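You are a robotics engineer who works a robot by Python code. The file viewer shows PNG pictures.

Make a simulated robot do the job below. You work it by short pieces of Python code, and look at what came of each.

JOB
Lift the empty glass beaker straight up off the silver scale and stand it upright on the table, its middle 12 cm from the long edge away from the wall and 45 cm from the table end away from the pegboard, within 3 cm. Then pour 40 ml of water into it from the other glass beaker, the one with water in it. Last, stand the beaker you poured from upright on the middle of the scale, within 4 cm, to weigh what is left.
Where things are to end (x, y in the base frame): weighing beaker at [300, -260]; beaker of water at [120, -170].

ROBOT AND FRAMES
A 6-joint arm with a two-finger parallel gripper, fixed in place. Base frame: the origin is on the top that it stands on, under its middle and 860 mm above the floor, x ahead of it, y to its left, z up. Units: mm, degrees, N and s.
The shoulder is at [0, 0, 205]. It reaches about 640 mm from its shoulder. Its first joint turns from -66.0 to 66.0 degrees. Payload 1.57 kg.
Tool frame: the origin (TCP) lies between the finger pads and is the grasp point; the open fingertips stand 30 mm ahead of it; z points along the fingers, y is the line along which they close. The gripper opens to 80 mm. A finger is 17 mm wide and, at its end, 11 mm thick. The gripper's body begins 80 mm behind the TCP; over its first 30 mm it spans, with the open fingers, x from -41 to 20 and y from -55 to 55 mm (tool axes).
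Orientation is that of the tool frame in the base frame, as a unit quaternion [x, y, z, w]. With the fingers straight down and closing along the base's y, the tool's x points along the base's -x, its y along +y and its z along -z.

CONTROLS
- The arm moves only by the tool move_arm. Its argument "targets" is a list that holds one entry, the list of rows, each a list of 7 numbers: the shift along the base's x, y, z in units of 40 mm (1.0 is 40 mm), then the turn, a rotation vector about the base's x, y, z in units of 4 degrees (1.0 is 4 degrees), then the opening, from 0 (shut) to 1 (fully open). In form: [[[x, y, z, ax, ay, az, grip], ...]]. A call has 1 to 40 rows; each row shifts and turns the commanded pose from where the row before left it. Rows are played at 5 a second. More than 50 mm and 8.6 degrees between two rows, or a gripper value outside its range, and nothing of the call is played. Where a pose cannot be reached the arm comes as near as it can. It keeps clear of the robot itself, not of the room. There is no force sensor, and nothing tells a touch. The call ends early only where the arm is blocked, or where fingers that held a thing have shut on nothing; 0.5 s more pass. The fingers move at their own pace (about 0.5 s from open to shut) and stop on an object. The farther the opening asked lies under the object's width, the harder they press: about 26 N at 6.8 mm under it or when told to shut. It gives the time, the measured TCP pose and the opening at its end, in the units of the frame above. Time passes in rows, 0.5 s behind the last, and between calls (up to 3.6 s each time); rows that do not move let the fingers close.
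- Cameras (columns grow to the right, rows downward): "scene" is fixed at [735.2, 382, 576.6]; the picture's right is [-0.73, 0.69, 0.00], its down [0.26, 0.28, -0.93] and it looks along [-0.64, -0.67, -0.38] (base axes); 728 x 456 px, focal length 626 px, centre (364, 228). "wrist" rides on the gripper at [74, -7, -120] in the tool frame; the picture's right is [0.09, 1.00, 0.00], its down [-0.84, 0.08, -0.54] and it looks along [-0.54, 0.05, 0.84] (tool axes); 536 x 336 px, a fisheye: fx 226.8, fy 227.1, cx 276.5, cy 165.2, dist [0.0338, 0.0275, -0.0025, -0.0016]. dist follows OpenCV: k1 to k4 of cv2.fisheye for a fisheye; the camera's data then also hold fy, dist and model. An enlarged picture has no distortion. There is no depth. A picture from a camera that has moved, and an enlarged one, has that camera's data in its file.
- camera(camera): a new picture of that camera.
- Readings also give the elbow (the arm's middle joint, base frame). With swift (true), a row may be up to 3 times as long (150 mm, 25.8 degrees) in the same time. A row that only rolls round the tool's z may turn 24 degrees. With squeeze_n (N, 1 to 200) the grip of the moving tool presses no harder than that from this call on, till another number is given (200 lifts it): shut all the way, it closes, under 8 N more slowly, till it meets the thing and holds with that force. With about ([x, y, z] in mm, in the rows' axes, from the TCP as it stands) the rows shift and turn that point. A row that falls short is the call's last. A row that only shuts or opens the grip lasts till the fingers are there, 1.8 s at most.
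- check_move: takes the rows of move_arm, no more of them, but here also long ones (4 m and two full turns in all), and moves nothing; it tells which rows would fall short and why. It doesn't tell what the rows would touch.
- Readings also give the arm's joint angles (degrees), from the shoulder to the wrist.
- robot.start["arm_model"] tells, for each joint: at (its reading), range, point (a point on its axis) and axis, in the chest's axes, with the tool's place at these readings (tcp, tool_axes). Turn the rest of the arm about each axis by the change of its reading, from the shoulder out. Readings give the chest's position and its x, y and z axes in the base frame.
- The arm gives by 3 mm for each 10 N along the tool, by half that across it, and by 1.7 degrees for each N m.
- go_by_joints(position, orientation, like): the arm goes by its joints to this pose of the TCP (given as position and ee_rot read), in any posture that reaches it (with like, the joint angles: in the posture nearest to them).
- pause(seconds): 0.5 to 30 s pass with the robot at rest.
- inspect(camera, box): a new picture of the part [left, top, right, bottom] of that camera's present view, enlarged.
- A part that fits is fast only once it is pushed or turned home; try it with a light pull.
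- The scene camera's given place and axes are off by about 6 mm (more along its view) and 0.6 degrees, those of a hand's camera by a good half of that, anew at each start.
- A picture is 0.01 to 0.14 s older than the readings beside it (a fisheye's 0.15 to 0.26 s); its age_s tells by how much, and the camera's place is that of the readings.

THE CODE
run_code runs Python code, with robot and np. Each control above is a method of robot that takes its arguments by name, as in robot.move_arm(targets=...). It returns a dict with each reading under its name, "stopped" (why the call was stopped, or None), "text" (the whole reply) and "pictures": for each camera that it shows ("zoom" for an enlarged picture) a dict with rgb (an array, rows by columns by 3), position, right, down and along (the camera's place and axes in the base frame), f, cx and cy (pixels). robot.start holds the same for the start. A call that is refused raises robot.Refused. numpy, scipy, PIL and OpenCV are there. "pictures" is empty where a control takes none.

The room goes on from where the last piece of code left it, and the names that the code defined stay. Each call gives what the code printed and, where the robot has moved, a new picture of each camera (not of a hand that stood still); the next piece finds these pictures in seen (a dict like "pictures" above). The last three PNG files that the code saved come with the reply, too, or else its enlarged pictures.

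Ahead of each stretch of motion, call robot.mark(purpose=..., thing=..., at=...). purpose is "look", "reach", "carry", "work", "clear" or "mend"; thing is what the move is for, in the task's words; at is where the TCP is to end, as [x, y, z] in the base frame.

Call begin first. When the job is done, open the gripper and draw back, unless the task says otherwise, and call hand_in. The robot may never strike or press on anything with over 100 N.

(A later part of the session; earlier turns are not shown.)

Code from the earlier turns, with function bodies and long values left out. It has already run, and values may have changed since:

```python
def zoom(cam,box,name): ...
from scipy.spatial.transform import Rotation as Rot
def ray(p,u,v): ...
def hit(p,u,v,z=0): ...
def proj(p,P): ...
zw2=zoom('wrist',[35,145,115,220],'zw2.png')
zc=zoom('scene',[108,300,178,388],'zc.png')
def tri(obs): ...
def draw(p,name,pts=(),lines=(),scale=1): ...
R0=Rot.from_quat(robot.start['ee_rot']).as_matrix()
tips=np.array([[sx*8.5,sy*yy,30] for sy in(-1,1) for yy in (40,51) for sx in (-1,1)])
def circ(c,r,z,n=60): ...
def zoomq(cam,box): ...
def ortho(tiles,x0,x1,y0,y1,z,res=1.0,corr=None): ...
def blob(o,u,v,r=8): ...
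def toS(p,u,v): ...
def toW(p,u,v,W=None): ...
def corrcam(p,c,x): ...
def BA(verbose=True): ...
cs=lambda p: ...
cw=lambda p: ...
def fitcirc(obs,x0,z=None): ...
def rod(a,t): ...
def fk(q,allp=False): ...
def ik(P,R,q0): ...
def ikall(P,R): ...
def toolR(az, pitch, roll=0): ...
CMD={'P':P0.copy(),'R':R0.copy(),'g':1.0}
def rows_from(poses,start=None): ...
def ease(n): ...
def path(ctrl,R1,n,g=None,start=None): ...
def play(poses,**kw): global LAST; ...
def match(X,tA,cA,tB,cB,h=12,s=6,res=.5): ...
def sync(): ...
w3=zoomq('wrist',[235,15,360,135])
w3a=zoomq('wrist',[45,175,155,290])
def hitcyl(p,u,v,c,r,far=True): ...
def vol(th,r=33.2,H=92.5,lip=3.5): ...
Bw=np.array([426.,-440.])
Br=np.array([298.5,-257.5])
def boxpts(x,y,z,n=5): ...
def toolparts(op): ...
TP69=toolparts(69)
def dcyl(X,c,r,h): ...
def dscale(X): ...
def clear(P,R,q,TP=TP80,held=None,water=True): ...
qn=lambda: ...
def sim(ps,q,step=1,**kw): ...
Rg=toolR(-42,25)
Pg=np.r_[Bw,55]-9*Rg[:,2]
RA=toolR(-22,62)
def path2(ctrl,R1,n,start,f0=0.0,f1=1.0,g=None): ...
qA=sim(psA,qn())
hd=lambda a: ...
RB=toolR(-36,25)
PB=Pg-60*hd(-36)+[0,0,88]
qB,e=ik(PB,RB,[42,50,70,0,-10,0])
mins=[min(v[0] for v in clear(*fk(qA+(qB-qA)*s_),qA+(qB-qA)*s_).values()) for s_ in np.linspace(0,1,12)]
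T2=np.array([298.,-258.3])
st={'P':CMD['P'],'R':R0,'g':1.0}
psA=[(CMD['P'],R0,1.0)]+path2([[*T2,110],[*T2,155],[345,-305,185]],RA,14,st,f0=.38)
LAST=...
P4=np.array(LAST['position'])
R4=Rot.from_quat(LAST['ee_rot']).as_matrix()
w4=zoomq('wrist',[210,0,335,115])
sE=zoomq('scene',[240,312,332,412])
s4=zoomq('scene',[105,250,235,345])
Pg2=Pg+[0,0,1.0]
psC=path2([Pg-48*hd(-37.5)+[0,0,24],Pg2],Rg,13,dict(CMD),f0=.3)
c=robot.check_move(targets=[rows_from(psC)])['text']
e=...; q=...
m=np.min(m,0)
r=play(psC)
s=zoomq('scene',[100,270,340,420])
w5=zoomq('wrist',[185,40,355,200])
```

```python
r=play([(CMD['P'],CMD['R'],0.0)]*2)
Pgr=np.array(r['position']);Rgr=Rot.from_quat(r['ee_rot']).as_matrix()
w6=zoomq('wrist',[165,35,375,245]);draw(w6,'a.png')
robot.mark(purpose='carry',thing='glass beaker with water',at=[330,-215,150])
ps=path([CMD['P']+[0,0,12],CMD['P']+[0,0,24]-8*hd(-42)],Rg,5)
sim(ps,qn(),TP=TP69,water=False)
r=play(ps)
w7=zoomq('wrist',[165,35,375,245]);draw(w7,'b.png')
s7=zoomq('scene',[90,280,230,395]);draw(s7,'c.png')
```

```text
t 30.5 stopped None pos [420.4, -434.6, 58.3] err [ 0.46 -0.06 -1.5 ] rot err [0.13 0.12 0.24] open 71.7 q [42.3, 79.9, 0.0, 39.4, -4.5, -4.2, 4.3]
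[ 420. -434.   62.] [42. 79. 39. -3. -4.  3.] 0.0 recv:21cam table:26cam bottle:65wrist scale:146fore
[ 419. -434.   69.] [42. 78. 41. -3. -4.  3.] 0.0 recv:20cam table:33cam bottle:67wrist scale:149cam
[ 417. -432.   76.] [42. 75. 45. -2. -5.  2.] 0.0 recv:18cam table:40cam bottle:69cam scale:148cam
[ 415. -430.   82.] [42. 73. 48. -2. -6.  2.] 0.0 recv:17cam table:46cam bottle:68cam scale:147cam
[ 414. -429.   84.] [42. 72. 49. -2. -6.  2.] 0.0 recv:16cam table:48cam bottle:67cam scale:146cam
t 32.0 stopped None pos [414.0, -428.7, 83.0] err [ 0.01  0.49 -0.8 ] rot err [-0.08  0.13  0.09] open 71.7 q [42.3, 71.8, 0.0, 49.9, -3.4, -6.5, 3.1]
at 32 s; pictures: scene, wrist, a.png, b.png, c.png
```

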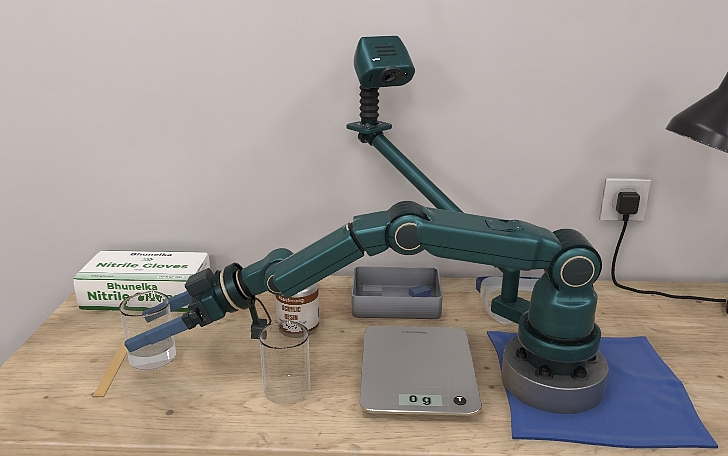

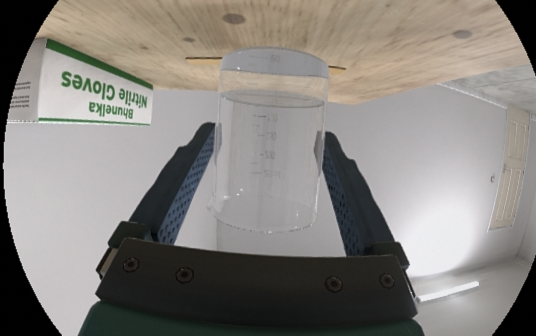

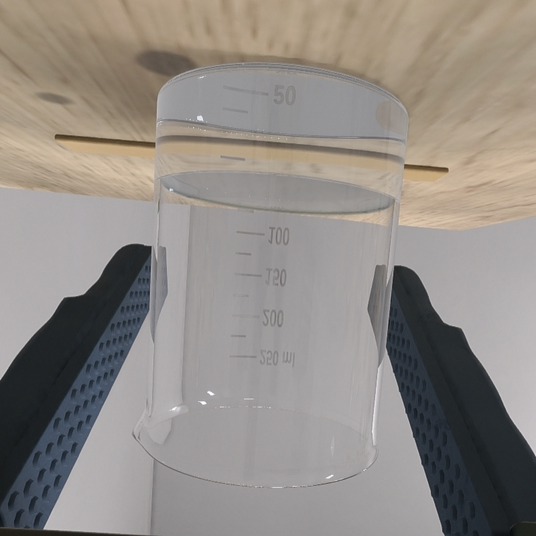

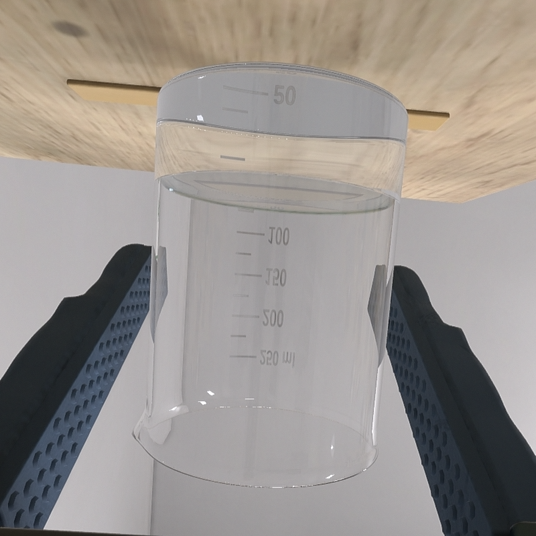

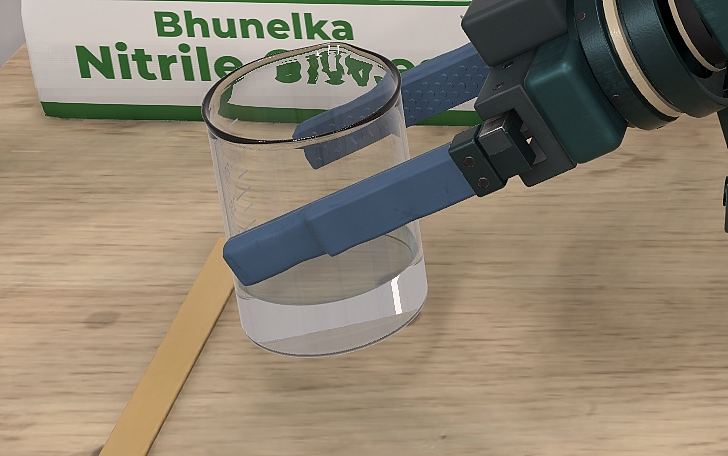

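```python
t=cw(w6)
# silhouette edges -> axis and radius
def sil(p,pts,c):
    out=[]
    for u,v in pts:
        d=ray(p,u,v)[:2];d/=np.linalg.norm(d);o=c-p['position'][:2];out.append(d[0]*o[1]-d[1]*o[0])
    return np.round(out,1)
print('closed',sil(t,[(157,110),(152,240),(408,125),(392,265)],Bw),'open',sil(cw(w5),[(243/2,230/2),(230/2,520/2),(885/2,280/2),(857/2,520/2)],Bw))
Bc=Bw+1.5*hd(48)[:2]
for u,v in [(264,234),(262,276),(259,317),(256,357)]:
    X=hitcyl(t,u,v,Bw+2.2*hd(48)[:2],34.7);print(X,np.degrees(np.arctan2(*(X[:2]-Bw-2.2*hd(48)[:2])[::-1])))
Pl=np.array(LAST['position'])
sp=tri([(cw(w7),133,431),(cs(s7),335,43)]);print('spout',sp,sp[0]-(Pl-Pgr)-np.r_[Bc,0])
SPAZ=-134.
Rb0=Rot.from_euler('z',SPAZ,degrees=True).as_matrix()   # beaker frame: x to spout
TB_R=Rb0.T@Rg;TB_P=Rb0.T@(Pgr-[0,0,1]-np.r_[Bc,0])    # tool in beaker frame
LIP=np.array([38.,0,94.5])
bpts=np.vstack([circ((0,0),35.5,z,36) for z in np.linspace(0,95,12)]+[circ((0,0),r_,0,20) for r_ in(0,18)]+[[LIP+[1,0,0],[38,0,70],[37.5,0,50]]])
HELD=(bpts-TB_P)@TB_R
def pourpose(az,tilt,lip):
    Rb=Rot.from_euler('ZY',[az,tilt],degrees=True).as_matrix()
    return np.array(lip)+Rb@(TB_P-LIP),Rb@TB_R
for az in (-125,-134,-145,-160):
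  for tilt in (0,30,50,60,66,72,78):
    for h in range(0,130,2):
        P,R=pourpose(az,tilt,np.r_[Br,95+h]-14*hd(az))
        X=np.vstack([TP69['finger'][0]+np.sign(TP69['finger'][0])*[0,1.5,0],HELD])@R.T+P
        if dcyl(X,Br,36,95).min()>6:break
    q,e=ik(P,R,[30,30,130,0,-60,tilt])
    print(az,tilt,h,P.round(),q.round(),round(e,1),clear(P,R,q,TP69,HELD,False))
```

```text
closed [ 33.1  33.  -35.  -34.8] open [ 33.9  33.9 -34.4 -34.2]
[ 449.8  -464.93   33.03] -49.96036929090656
[ 450.07 -464.69   47.92] -49.354908489718234
[ 450.06 -464.71   62.83] -49.38409846772282
[ 450.03 -464.73   77.7 ] -49.457993704472194
spout (array([ 394. , -462. ,  118.1]), [0.2, 0.2]) [-26.6  -29.01  93.4 ]
-125 0 102 [ 321. -212.  160.] [ 22.  16. 136.  16. -38.  -8.] 0.0 {'recv': (8, 'held'), 'table': (103, 'held'), 'bottle': (140, 'finger'), 'scale': (104, 'cam')}
-125 30 62 [ 329. -200.  143.] [ 31.  25. 143. -12. -58.  35.] 0.0 {'recv': (9, 'finger'), 'table': (76, 'held'), 'bottle': (136, 'body'), 'scale': (83, 'cam')}
-125 50 46 [ 330. -199.  145.] [ 38.  31. 144. -25. -71.  54.] 0.0 {'recv': (8, 'finger'), 'table': (82, 'held'), 'bottle': (132, 'body'), 'scale': (85, 'cam')}
-125 60 38 [ 329. -200.  146.] [ 41.  35. 144. -29. -78.  62.] 0.0 {'recv': (9, 'finger'), 'table': (88, 'held'), 'bottle': (132, 'body'), 'scale': (87, 'body')}
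-125 66 34 [ 328. -202.  147.] [ 43.  37. 144. -32. -82.  67.] 0.0 {'recv': (9, 'finger'), 'table': (93, 'held'), 'bottle': (132, 'body'), 'scale': (84, 'body')}
-125 72 30 [ 327. -203.  148.] [ 45.  40. 143. -34. -87.  71.] 0.0 {'recv': (9, 'finger'), 'table': (98, 'body'), 'bottle': (127, 'body'), 'scale': (80, 'body')}
-125 78 26 [ 325. -206.  149.] [ 46.  42. 143. -36. -90.  76.] 0.0 {'recv': (8, 'finger'), 'table': (96, 'body'), 'bottle': (123, 'body'), 'scale': (77, 'body')}
-134 0 102 [ 328. -216.  160.] [ 16.  19. 127.  42. -36. -24.] 0.0 {'recv': (8, 'held'), 'table': (102, 'held'), 'bottle': (141, 'finger'), 'scale': (104, 'cam')}
-134 30 62 [ 338. -206.  143.] [ 22.  26. 138.   9. -53.  30.] 0.0 {'recv': (9, 'finger'), 'table': (76, 'held'), 'bottle': (146, 'body'), 'scale': (83, 'cam')}
-134 50 46 [ 339. -205.  145.] [ 28.  31. 142.  -5. -69.  53.] 0.0 {'recv': (8, 'finger'), 'table': (82, 'held'), 'bottle': (143, 'body'), 'scale': (85, 'cam')}
-134 60 38 [ 338. -206.  146.] [ 31.  35. 142. -10. -77.  62.] 0.0 {'recv': (9, 'finger'), 'table': (88, 'held'), 'bottle': (143, 'body'), 'scale': (87, 'cam')}
-134 66 34 [ 337. -207.  147.] [ 32.  37. 143. -12. -82.  67.] 0.0 {'recv': (9, 'finger'), 'table': (93, 'held'), 'bottle': (143, 'body'), 'scale': (84, 'body')}
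-134 72 30 [ 335. -208.  148.] [ 34.  40. 143. -14. -87.  72.] 0.0 {'recv': (9, 'finger'), 'table': (98, 'body'), 'bottle': (139, 'body'), 'scale': (81, 'body')}
-134 78 26 [ 333. -210.  149.] [ 35.  42. 143. -16. -91.  77.] 0.0 {'recv': (8, 'finger'), 'table': (96, 'body'), 'bottle': (135, 'body'), 'scale': (77, 'body')}
-145 0 102 [ 335. -222.  160.] [ 13.  23. 115.  67. -39. -42.] 0.0 {'recv': (8, 'held'), 'table': (102, 'held'), 'bottle': (141, 'finger'), 'scale': (104, 'cam')}
-145 30 62 [ 347. -214.  143.] [ 14.  28. 127.  33. -48.  18.] 0.0 {'recv': (9, 'finger'), 'table': (76, 'held'), 'bottle': (154, 'held'), 'scale': (85, 'cam')}
-145 50 46 [ 348. -213.  145.] [ 18.  33. 134.  18. -63.  48.] 0.0 {'recv': (8, 'finger'), 'table': (82, 'held'), 'bottle': (151, 'held'), 'scale': (89, 'cam')}
-145 60 38 [ 347. -214.  146.] [ 20.  36. 136.  13. -72.  60.] 0.0 {'recv': (9, 'finger'), 'table': (88, 'held'), 'bottle': (150, 'held'), 'scale': (88, 'body')}
-145 66 34 [ 346. -215.  147.] [ 21.  38. 137.  10. -77.  66.] 0.0 {'recv': (9, 'finger'), 'table': (93, 'held'), 'bottle': (150, 'held'), 'scale': (85, 'body')}
-145 72 30 [ 344. -216.  148.] [ 22.  40. 138.   9. -82.  73.] 0.0 {'recv': (9, 'finger'), 'table': (98, 'body'), 'bottle': (149, 'held'), 'scale': (81, 'body')}
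-145 78 26 [ 342. -218.  149.] [ 23.  43. 138.   7. -88.  78.] 0.0 {'recv': (8, 'finger'), 'table': (96, 'body'), 'bottle': (146, 'body'), 'scale': (78, 'body')}
-160 0 102 [ 343. -233.  160.] [ 11.  31.  98.  91. -49. -58.] 0.0 {'recv': (8, 'held'), 'table': (103, 'held'), 'bottle': (136, 'finger'), 'scale': (109, 'cam')}
-160 30 62 [ 356. -228.  143.] [ 11.  34. 110.  63. -47.  -2.] 0.0 {'recv': (9, 'finger'), 'table': (76, 'held'), 'bottle': (152, 'held'), 'scale': (97, 'cam')}
-160 50 46 [ 358. -228.  145.] [ 11.  36. 118.  46. -56.  33.] 0.0 {'recv': (8, 'finger'), 'table': (82, 'held'), 'bottle': (148, 'held'), 'scale': (99, 'body')}
-160 60 38 [ 356. -228.  146.] [ 11.  39. 121.  40. -63.  49.] 0.0 {'recv': (9, 'finger'), 'table': (88, 'held'), 'bottle': (146, 'held'), 'scale': (91, 'body')}
-160 66 34 [ 355. -229.  147.] [ 12.  40. 123.  37. -68.  57.] 0.0 {'recv': (9, 'finger'), 'table': (93, 'held'), 'bottle': (145, 'held'), 'scale': (87, 'body')}
-160 72 30 [ 353. -229.  148.] [ 12.  42. 124.  35. -73.  65.] 0.0 {'recv': (9, 'finger'), 'table': (98, 'body'), 'bottle': (144, 'held'), 'scale': (82, 'body')}
-160 78 26 [ 350. -230.  149.] [ 13.  44. 125.  33. -78.  72.] 0.0 {'recv': (8, 'finger'), 'table': (96, 'body'), 'bottle': (142, 'held'), 'scale': (79, 'body')}
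at 32 s; pictures: none, as the robot has not moved
```

```python
X=hit(cw(w3),136,138,112);print('recv spout az',X,np.degrees(np.arctan2(X[1]+166,X[0]-118)),np.hypot(X[1]+166,X[0]-118))
X=tri([(cw(w3a),107,293),(cs(zc),398,21),(cw(zw2),144,265)])[0];print(X,np.degrees(np.arctan2(X[1]-Bw[1],X[0]-Bw[0])))
PAZ=-142.
def liph(t):return np.interp(t,[0,30,50,60,66,72,78],[104,64,47,39,35,31,27])
def pp(t,ds=0):
    return (*pourpose(PAZ,t,np.r_[Br,95+liph(t)]-(14+ds)*hd(PAZ)),0.0)
def sm(x):x=np.clip(x,0,1);return x*x*(3-2*x)
Pe,Re,_=pp(56)
N=28
ps=path([CMD['P']-14*hd(-42)+[0,0,60],CMD['P']-45*hd(-42)+[0,0,105],[372,-270,185],Pe],Re,N)
E=ease(N);tt=np.arange(1,N+1)/N
psD=[(p[0],Rot.from_euler('ZY',[SPAZ+(PAZ-SPAZ)*sm((t_-.45)/.55),56*sm((t_-.48)/.52)],degrees=True).as_matrix()@TB_R,0.0) for p,t_ in zip(ps,tt)]
sim(psD,qn(),TP=TP69,held=HELD,water=False)
print(np.linalg.norm(np.array(rows_from(psD))[:,3:6],axis=1).max()*4)
print(robot.check_move(targets=[rows_from(psD+[pp(t_) for t_ in (62,68,74,80)])])['text'])
```

```text
recv spout az [  89.61 -193.64  112.  ] -135.77343393456906 39.62138337535698
[ 399.6 -468.4   94.2] -132.9098408462893
[ 414. -429.   85.] [42. 72. 50. -2. -6.  2.] 0.0 recv:16cam table:27held bottle:67cam scale:146cam
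[ 413. -429.   88.] [42. 71. 50. -2. -6.  2.] 0.0 recv:15cam table:30held bottle:67cam scale:146cam
[ 413. -428.   92.] [42. 70. 51. -2. -6.  2.] 0.0 recv:15cam table:35held bottle:67cam scale:147cam
[ 411. -427.   99.] [42. 68. 53. -2. -6.  2.] 0.0 recv:14cam table:41held bottle:66cam scale:148cam
[ 410. -425.  107.] [42. 66. 55. -2. -6.  2.] 0.0 recv:12cam table:49held bottle:65cam scale:149cam
[ 408. -424.  116.] [42. 64. 57. -2. -6.  2.] 0.0 recv:11cam table:59held bottle:65cam scale:151cam
[ 405. -421.  127.] [42. 61. 59. -2. -5.  2.] 0.0 recv:13cam table:70held bottle:64cam scale:153cam
[ 402. -418.  139.] [42. 58. 62. -2. -5.  2.] 0.0 recv:19cam table:82held bottle:63cam scale:156cam
[ 398. -415.  152.] [42. 55. 65. -3. -5.  3.] 0.0 recv:28cam table:95held bottle:63cam scale:160cam
[ 393. -410.  165.] [42. 51. 68. -3. -5.  3.] 0.0 recv:39cam table:108held bottle:65cam scale:164cam
[ 387. -400.  176.] [42. 47. 72.  3. -4. -3.] 0.0 recv:48cam table:119held bottle:72cam scale:164cam
[ 382. -386.  183.] [ 41.  43.  74.  23.  -2. -22.] 0.1 recv:53cam table:125held bottle:82cam scale:161cam
[ 380. -369.  186.] [ 40.  40.  78.  36.  -3. -35.] 0.4 recv:55cam table:128held bottle:94cam scale:156cam
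[ 378. -352.  187.] [ 38.  36.  82.  44.  -5. -43.] 0.0 recv:56cam table:129held bottle:107cam scale:151cam
[ 376. -335.  187.] [ 36.  34.  89.  37.  -9. -32.] 0.0 recv:57cam table:129held bottle:113body scale:145cam
[ 375. -318.  186.] [ 33.  31.  95.  32. -13. -24.] 0.0 recv:48held table:126held bottle:117body scale:138cam
[ 373. -302.  184.] [ 31.  29. 101.  27. -17. -14.] 0.0 recv:40held table:122held bottle:121body scale:132cam
[ 370. -287.  180.] [ 30.  27. 107.  23. -21.  -3.] 0.0 recv:32held table:117held bottle:125body scale:125cam
[ 367. -273.  176.] [ 28.  26. 112.  18. -27.   7.] 0.0 recv:26held table:111held bottle:130body scale:118cam
[ 363. -260.  172.] [ 27.  26. 118.  15. -32.  16.] 0.0 recv:23held table:106held bottle:135body scale:112cam
[ 360. -248.  167.] [ 26.  26. 123.  13. -38.  25.] 0.0 recv:25held table:100held bottle:135body scale:107cam
[ 356. -239.  162.] [ 25.  26. 127.  11. -45.  33.] 0.0 recv:26held table:96held bottle:136body scale:102cam
[ 353. -230.  158.] [ 24.  28. 130.  10. -51.  39.] 0.0 recv:24finger table:92held bottle:138body scale:98cam
[ 350. -223.  154.] [ 23.  29. 133.   9. -57.  45.] 0.0 recv:17finger table:90held bottle:142body scale:94cam
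[ 348. -218.  151.] [ 22.  31. 135.   9. -62.  50.] 0.0 recv:13finger table:88held bottle:145body scale:92cam
[ 347. -214.  149.] [ 22.  32. 137.   9. -66.  53.] 0.0 recv:11finger table:87held bottle:149body scale:91cam
[ 346. -212.  147.] [ 22.  33. 137.   9. -69.  56.] 0.0 recv:10finger table:87held bottle:150held scale:90cam
[ 345. -211.  147.] [ 21.  34. 138.   9. -69.  57.] 0.0 recv:10finger table:86held bottle:150held scale:90cam
5.807143897438134
every row is in reach
at 32 s; pictures: scene, wrist
```

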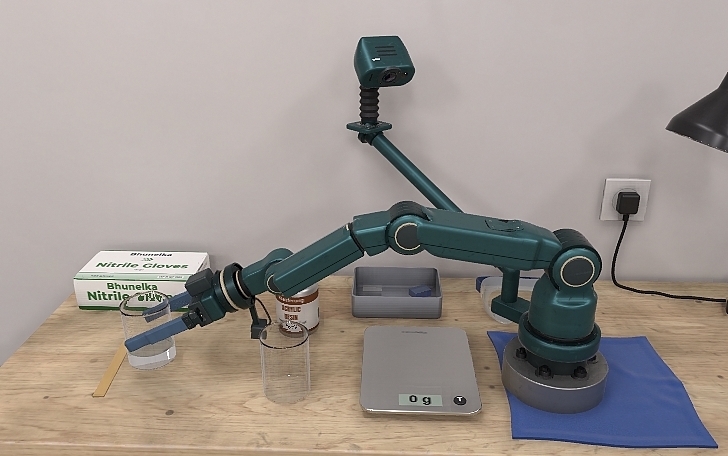

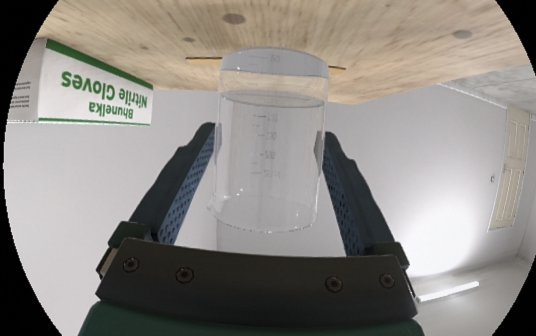

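```python
def bump(t,a,b,c):return sm((t-a)/(b-a))*(1-sm((t-b)/(c-b)))
psD=[]
for p,t_ in zip(ps,tt):
    R=Rot.from_euler('ZY',[SPAZ+(PAZ-SPAZ)*sm((t_-.55)/.45)+3*bump(t_,.36,.58,.95),56*sm((t_-.48)/.52)],degrees=True).as_matrix()@TB_R
    R=rod(hd(48),np.radians(-6*bump(t_,.2,.45,.8)))@R
    psD.append((p[0],R,0.0))
q=qn();Q=[];m=[]
for P,R,g in psD:
    q,e=ik(P,R,q);Q.append(q);m.append(clear(P,R,q,TP69,HELD,False)['recv'][0])
Q=np.array(Q);print(Q[:,3].round(),Q[:,4].round(),m,sep='\n')
c=robot.check_move(targets=[rows_from(psD)])['text']
assert c.startswith('every') and min(m)>=9 and np.abs(np.diff(Q[:,3])).max()<9
r=play(psD)
def look(tag=''):
    global sP,wP,sL
    Pm=np.array(LAST['position']);Rm=Rot.from_quat(LAST['ee_rot']).as_matrix()
    lip=Pm+Rm@(TB_R.T@(LIP-TB_P));ax=Rm@TB_R.T[:,2]
    print('lip',lip,'tilt',np.degrees(np.arccos(ax[2])))
    sP=zoomq('scene',[215,255,365,410]);draw(sP,'a.png',proj(cs(sP),lip),scale=2)
    wP=zoomq('wrist',[60,60,330,290]);draw(wP,'b.png',np.r_[proj(cw(wP),lip),proj(cw(wP),circ(Br,35,94.5,13))],scale=2)
look()
```

```text
[-2. -2. -2. -2. -2. -2. -2. -2. -1. -1. -0.  2.  4.  5.  6.  5.  5.  5.  5.  4.  5.  5.  6.  7.  8.  8.  9.  9.]
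[ -6.  -6.  -6.  -6.  -6.  -6.  -7.  -8. -10. -13. -16. -19. -21. -23. -24. -25. -27. -29. -32. -35. -40. -45. -51. -57. -62. -66. -69. -69.]
[16, 15, 15, 14, 12, 11, 13, 16, 22, 29, 35, 37, 39, 41, 43, 46, 41, 33, 27, 23, 25, 26, 24, 17, 13, 11, 10, 10]
t 38.3 stopped None pos [345.6, -211.7, 146.7] err [ 0.44 -0.46  0.05] rot err [-0.04  0.17  0.12] open 71.7 q [21.6, 34.1, 0.0, 137.3, 8.6, -69.2, 56.6]
lip [ 310.03 -249.42  137.37] tilt 55.844739751969655
at 39 s; pictures: scene, wrist, a.png, b.png
```

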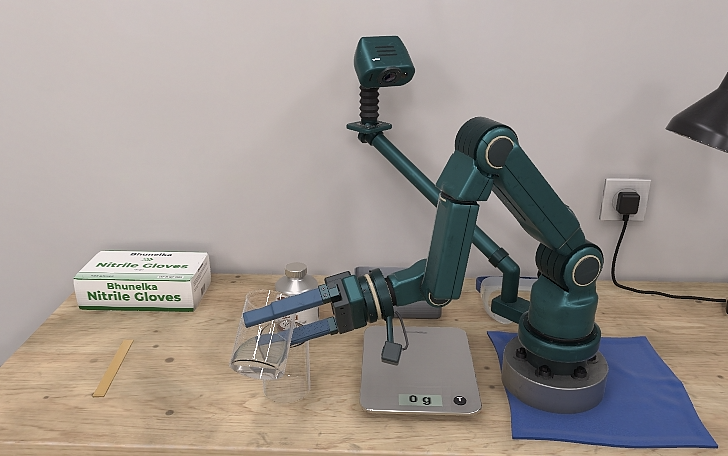

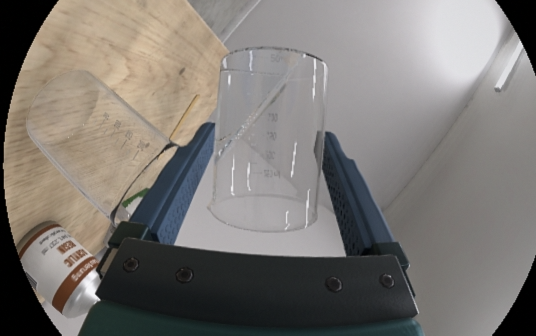

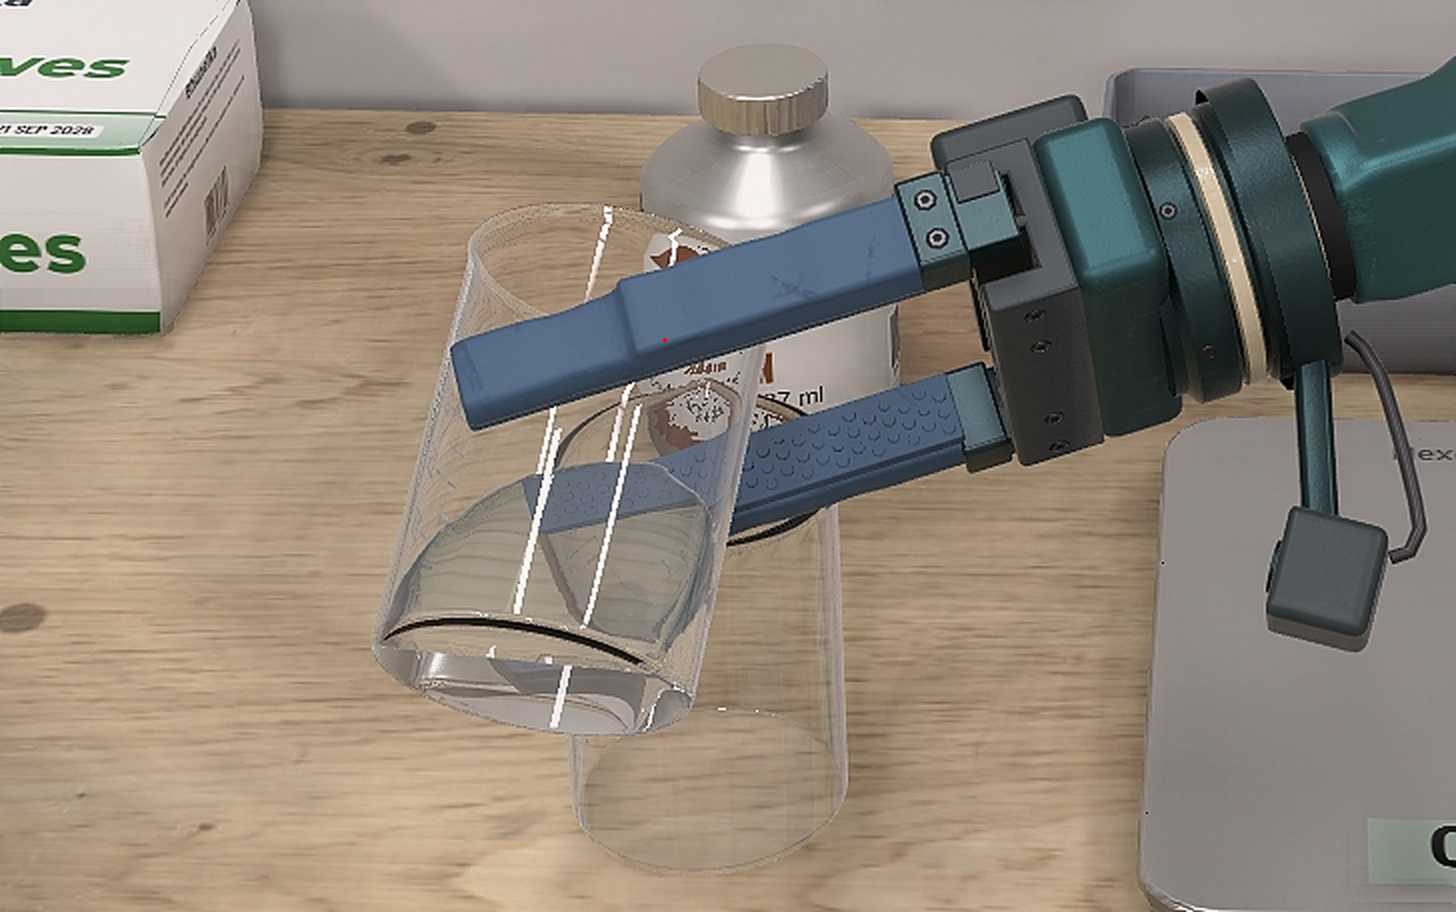

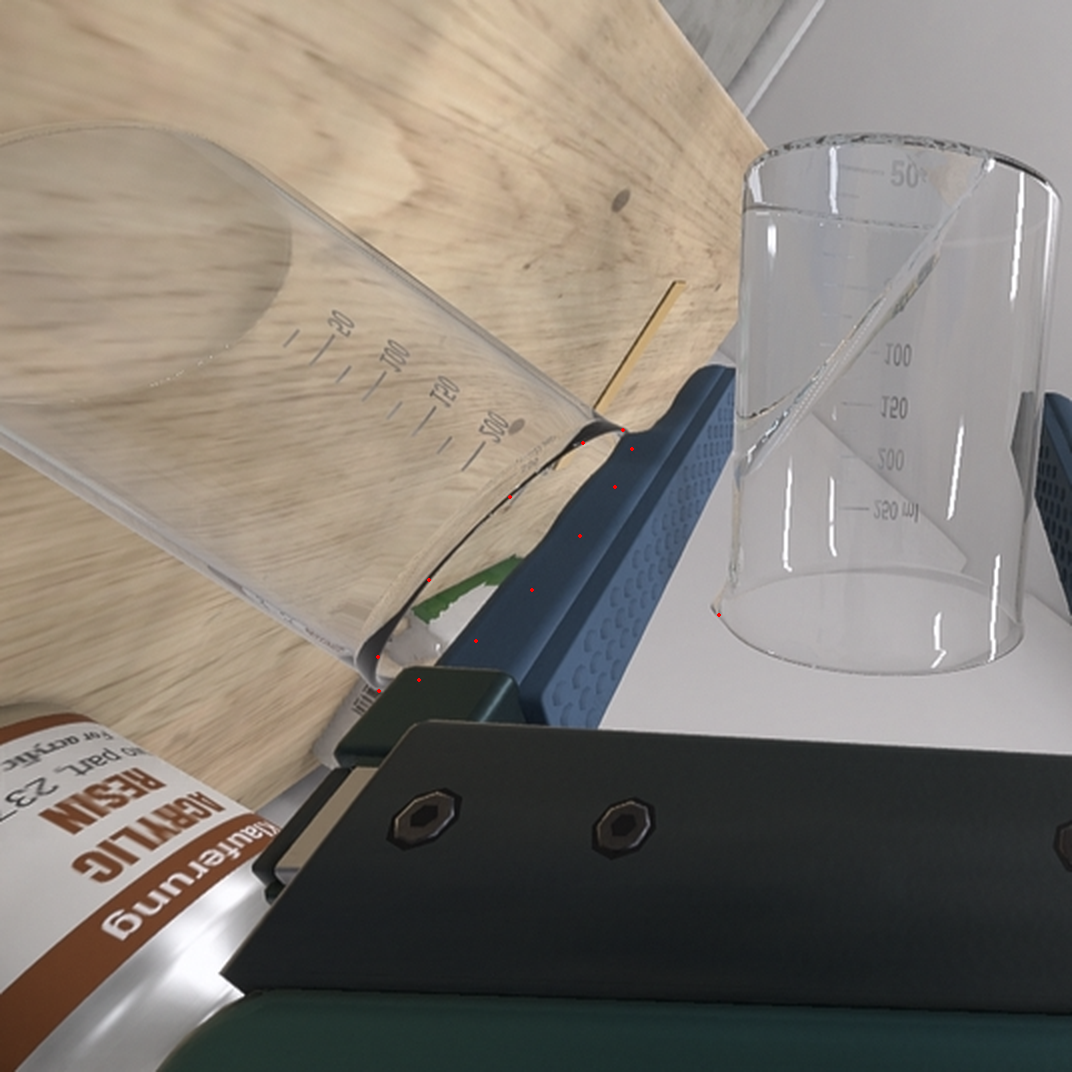

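```python
robot.mark(purpose='work',thing='pour 40 ml of water into the empty beaker',at=[float(v) for v in pp(76)[0].round()])
TILT=56.
def tiltto(t1,n,hold=0):
    global TILT
    ps=[pp(TILT+(t1-TILT)*e) for e in ease(n)];ps+=[ps[-1]]*hold;TILT=t1
    return play(ps)
r=tiltto(73,12,4)
def look():
    global sP,wP,wL
    Pm=np.array(LAST['position']);Rm=Rot.from_quat(LAST['ee_rot']).as_matrix()
    lip=Pm+Rm@(TB_R.T@(LIP-TB_P));ax=Rm@TB_R.T[:,2]
    print('lip',lip,'tilt',np.degrees(np.arccos(ax[2])))
    wP=zoomq('wrist',[40,50,330,290]);draw(wP,'a.png',scale=2)
    sP=zoomq('scene',[225,345,346,421]);draw(sP,'b.png',scale=2)
    u,v=proj(cw(robot.camera(camera='wrist')['pictures']['wrist']),np.r_[Br,15])[0]
    wL=zoomq('wrist',[max(0,u-55),v-55,u+55,v+55]);draw(wL,'c.png',scale=2)
look()
```

```text
t 42.0 stopped None pos [342.0, -214.1, 150.1] err [0.78 0.22 0.74] rot err [-0.05  0.08  0.03] open 71.7 q [25.1, 40.4, 0.0, 139.5, 2.3, -84.5, 73.8]
lip [ 310.3  -248.7   126.15] tilt 72.90695412975691
at 43 s; pictures: scene, wrist, a.png, b.png, c.png
```

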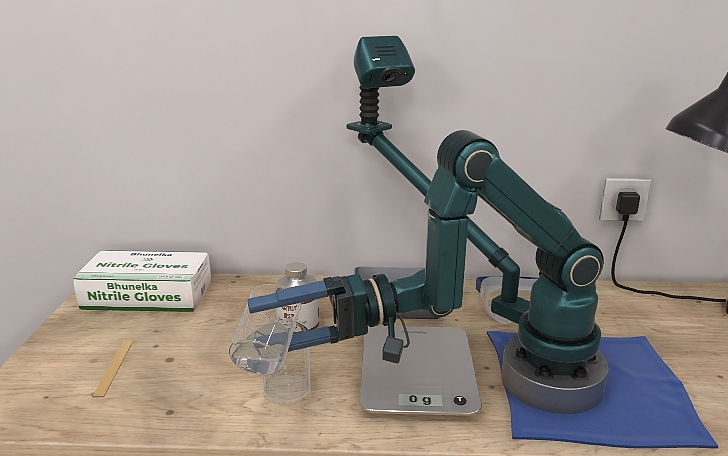

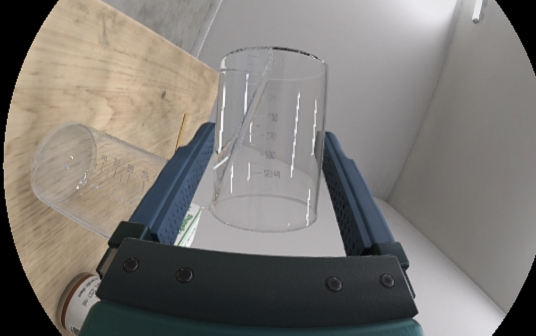

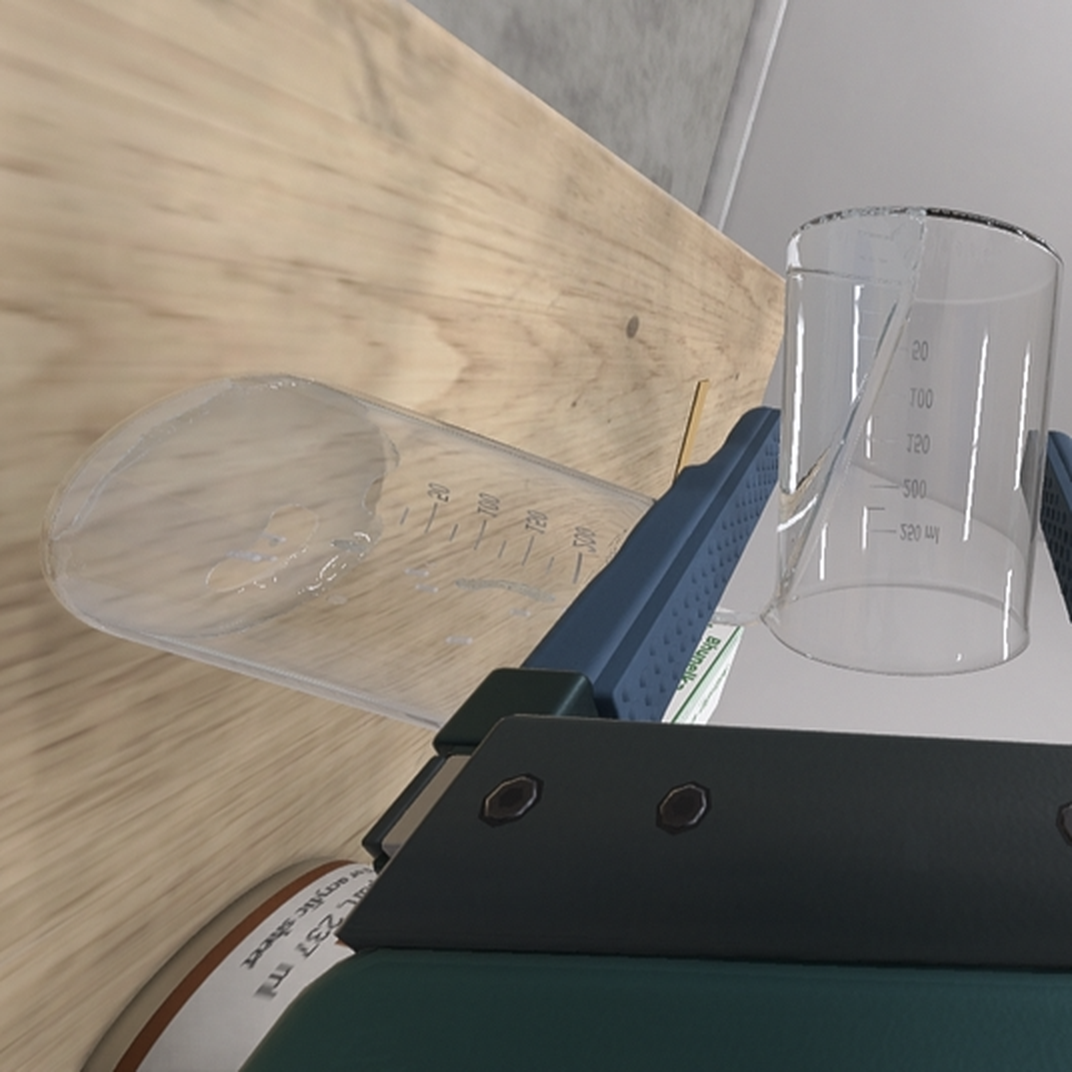

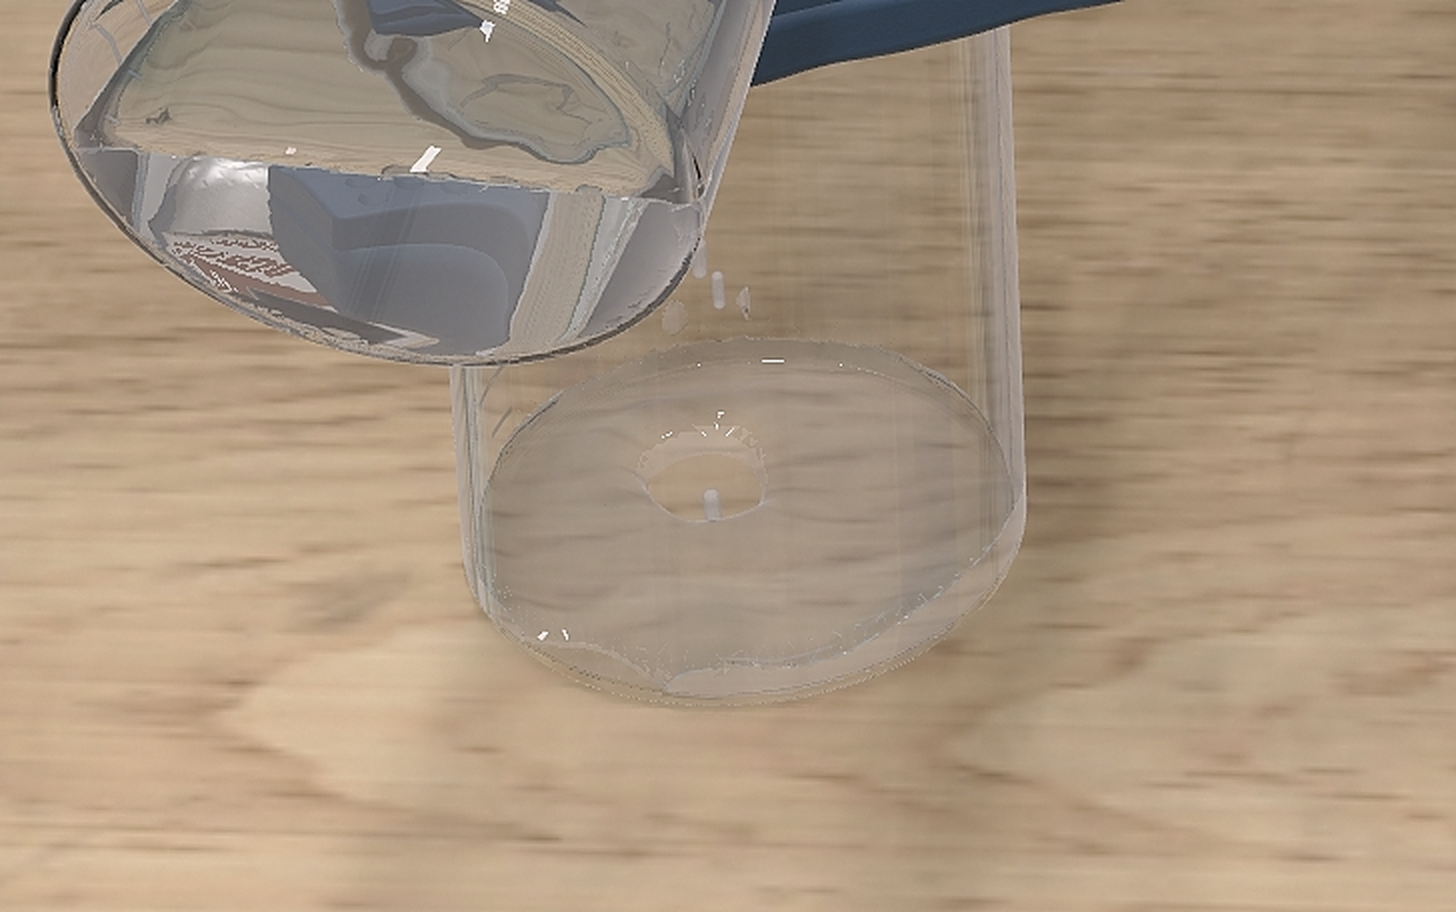

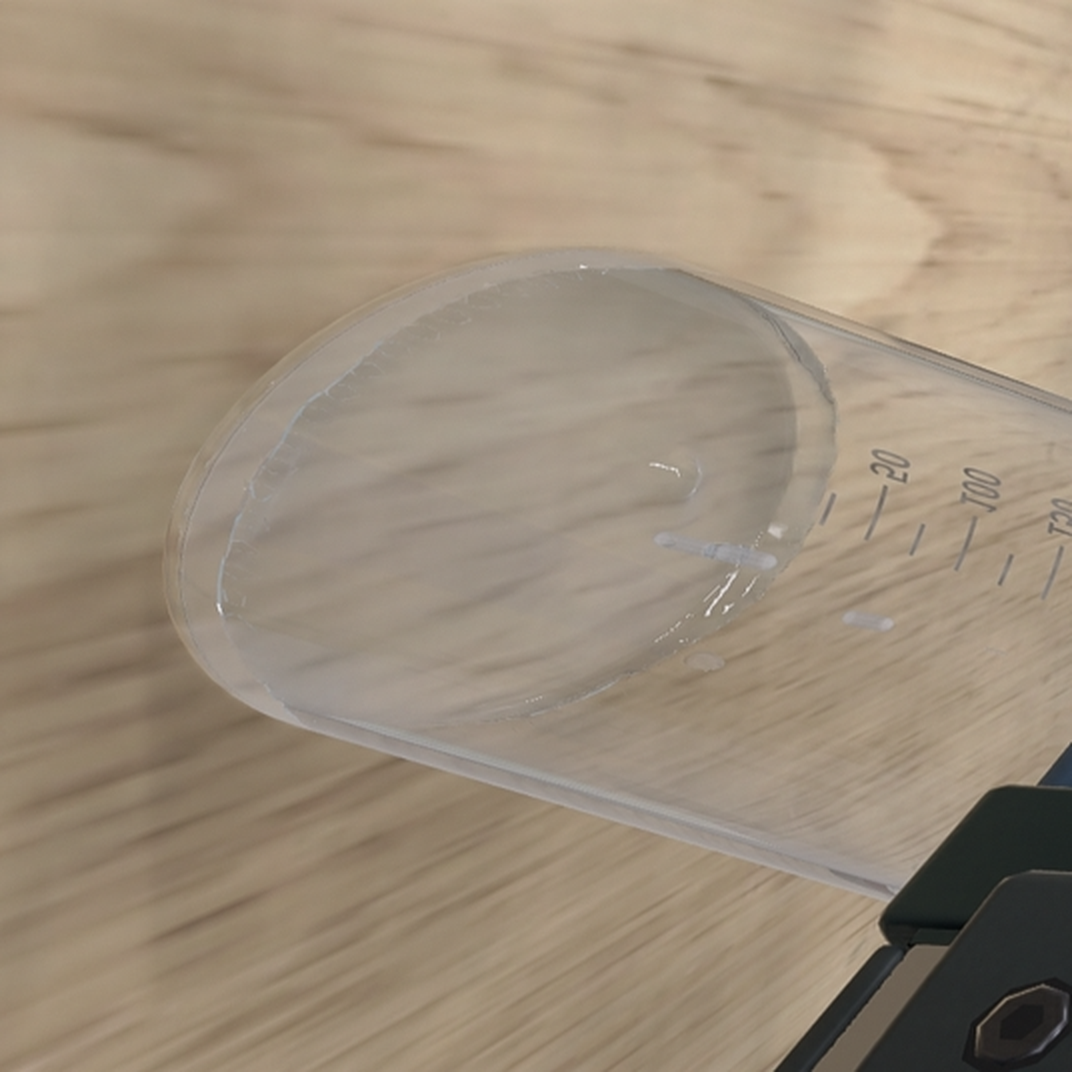

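```python
def look2():
    global sP,wP,wL
    sP=zoomq('scene',[225,345,346,421]);draw(sP,'b.png',scale=2)
    u,v=proj(cw(robot.camera(camera='wrist')['pictures']['wrist']),np.r_[Br,15])[0]
    wL=zoomq('wrist',[max(0,u-50),v-50,u+50,v+50]);draw(wL,'c.png',scale=2)
    wP=zoomq('wrist',[165,35,375,245]);draw(wP,'a.png',scale=2)
look2()
```

```text
at 48 s; pictures: b.png, c.png, a.png
```

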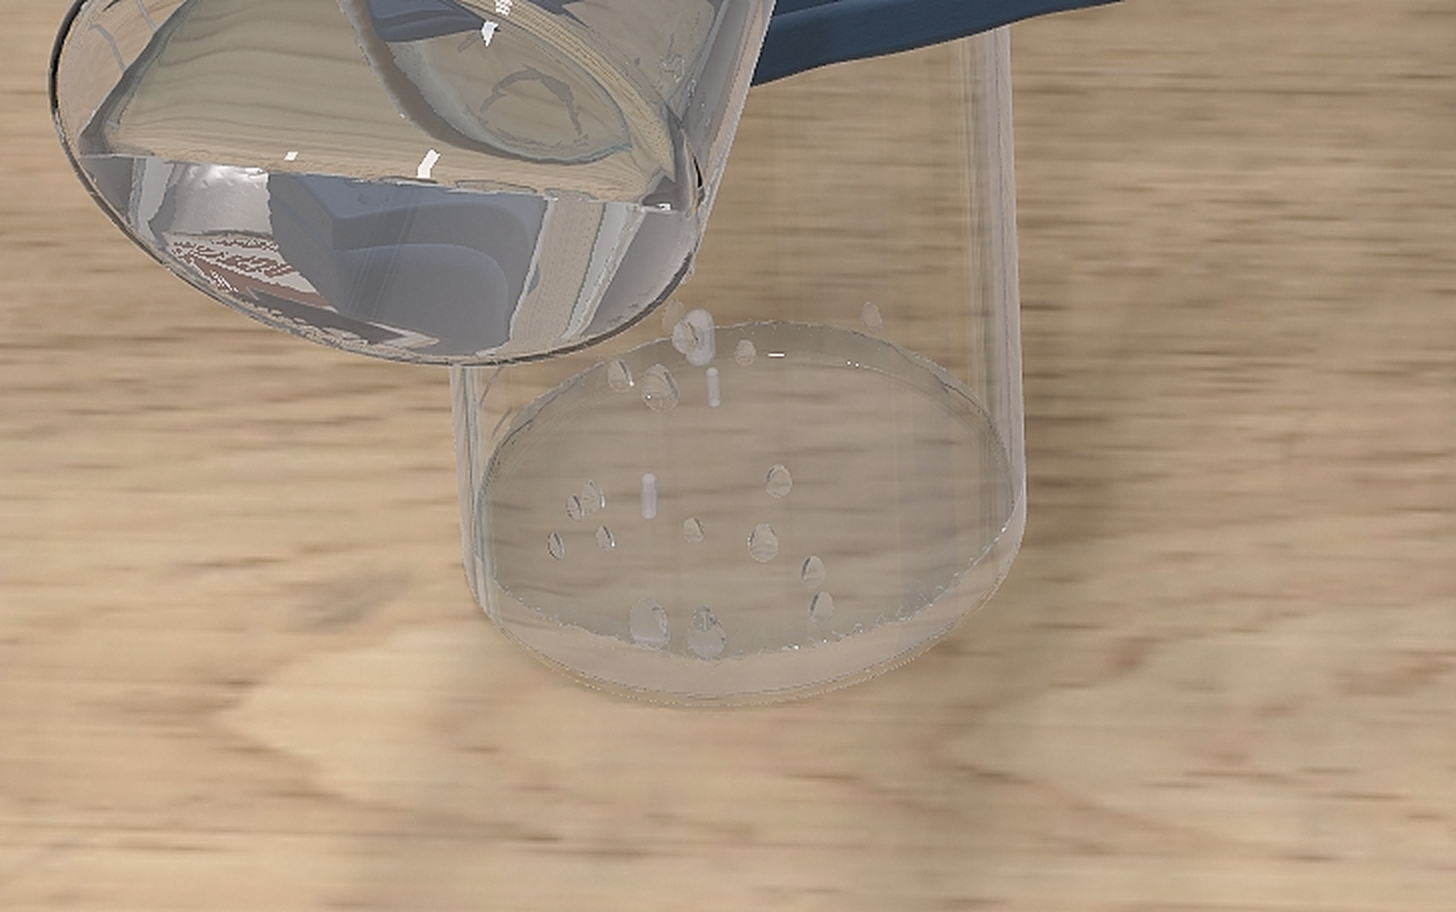

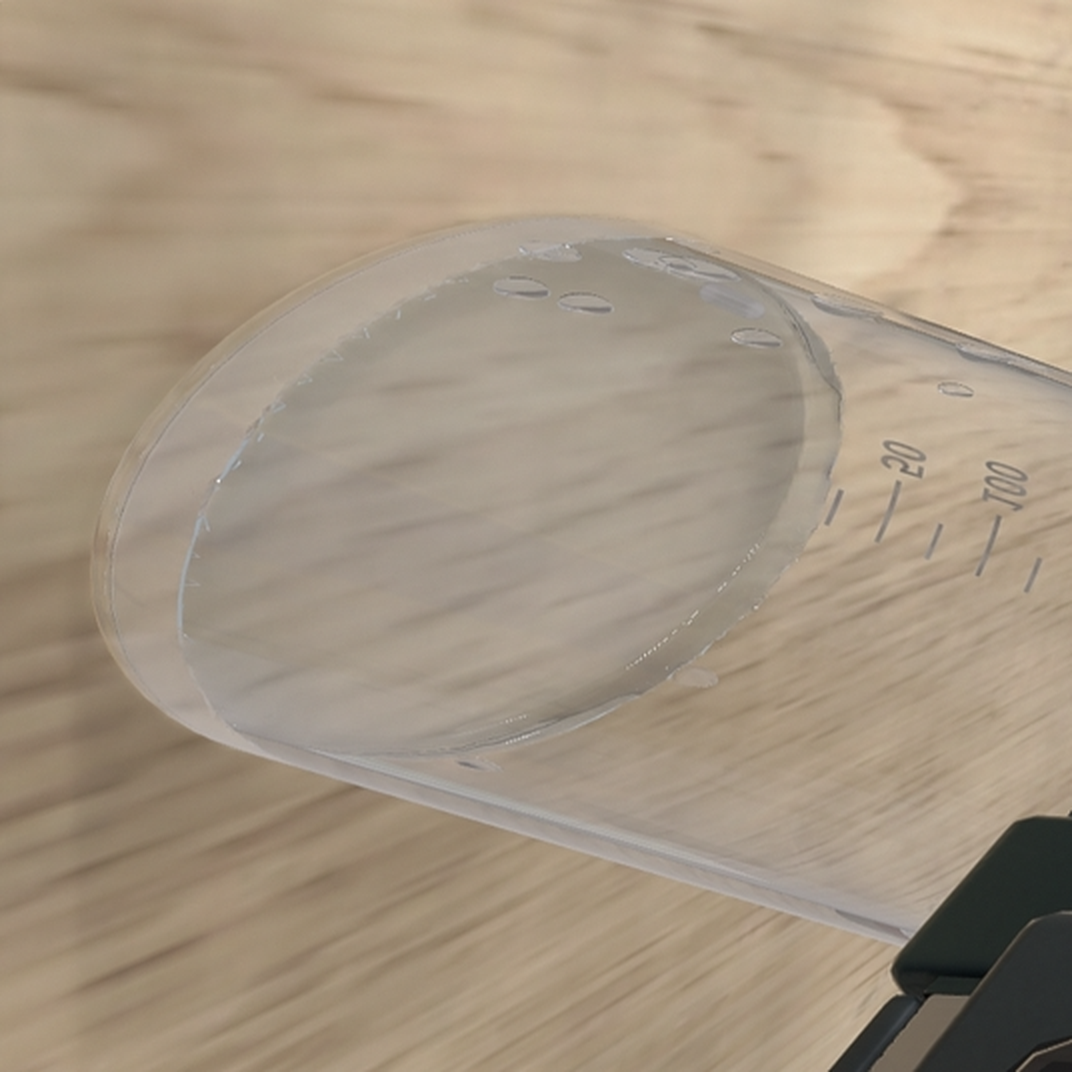

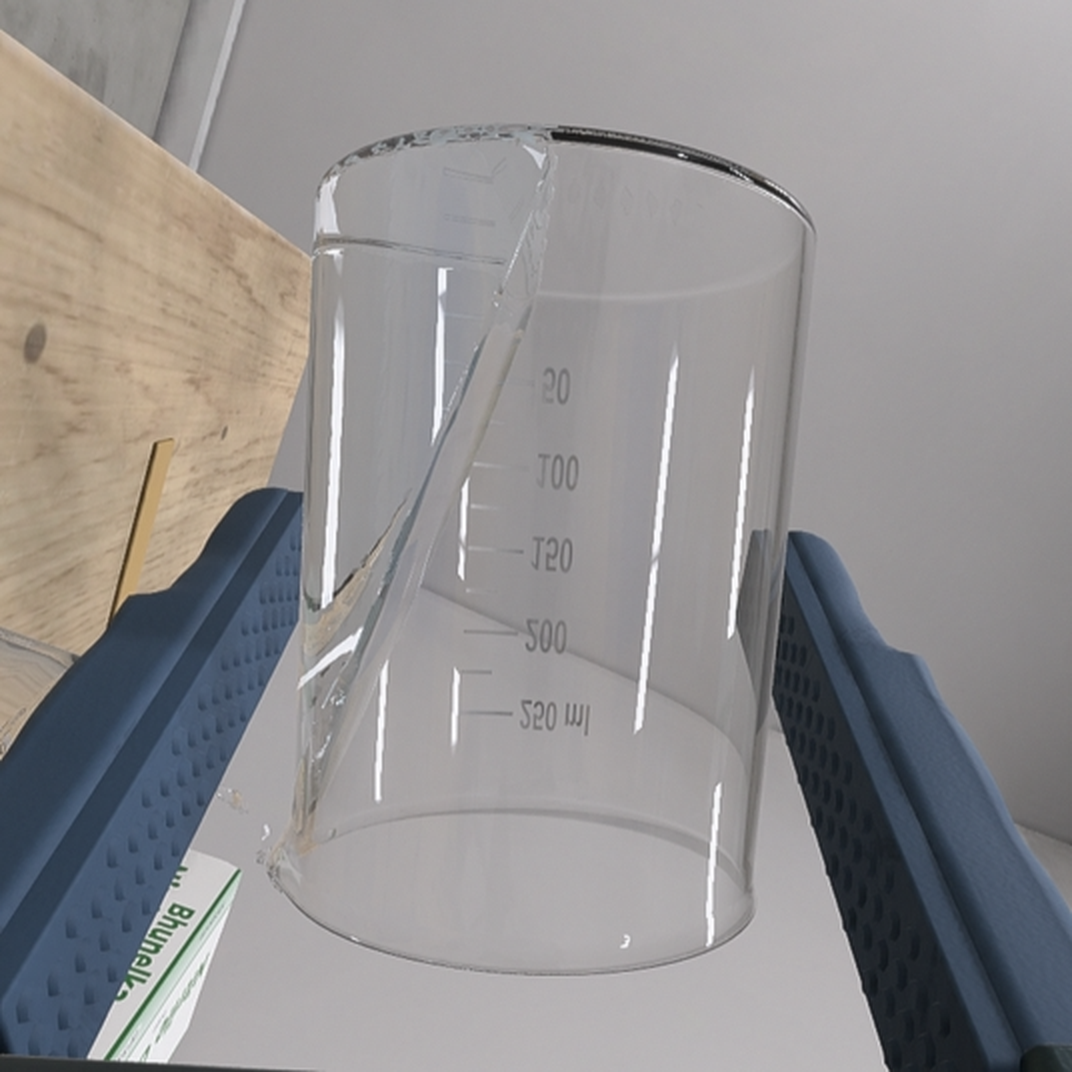

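```python
DS=0.
def tiltto(t1,n,hold=0,ds=None):
    global TILT,DS
    ds=DS if ds is None else ds
    ps=[pp(TILT+(t1-TILT)*e,DS+(ds-DS)*e) for e in ease(n)];ps+=[ps[-1]]*hold
    m=min(clear(P,R,qn(),TP69,HELD,False)['recv'][0] for P,R,g in ps);print('clear',m);assert m>=6
    TILT=t1;DS=ds
    return play(ps)
r=tiltto(76.8,5,6,ds=-7)
look2()
```

```text
clear 8
t 53.6 stopped None pos [333.8, -219.2, 149.8] err [-0.57  0.47 -0.04] rot err [0.08 0.18 0.14] open 71.6 q [28.1, 41.9, 0.0, 140.5, -1.0, -88.5, 77.2]
at 55 s; pictures: scene, wrist, b.png, c.png, a.png
```

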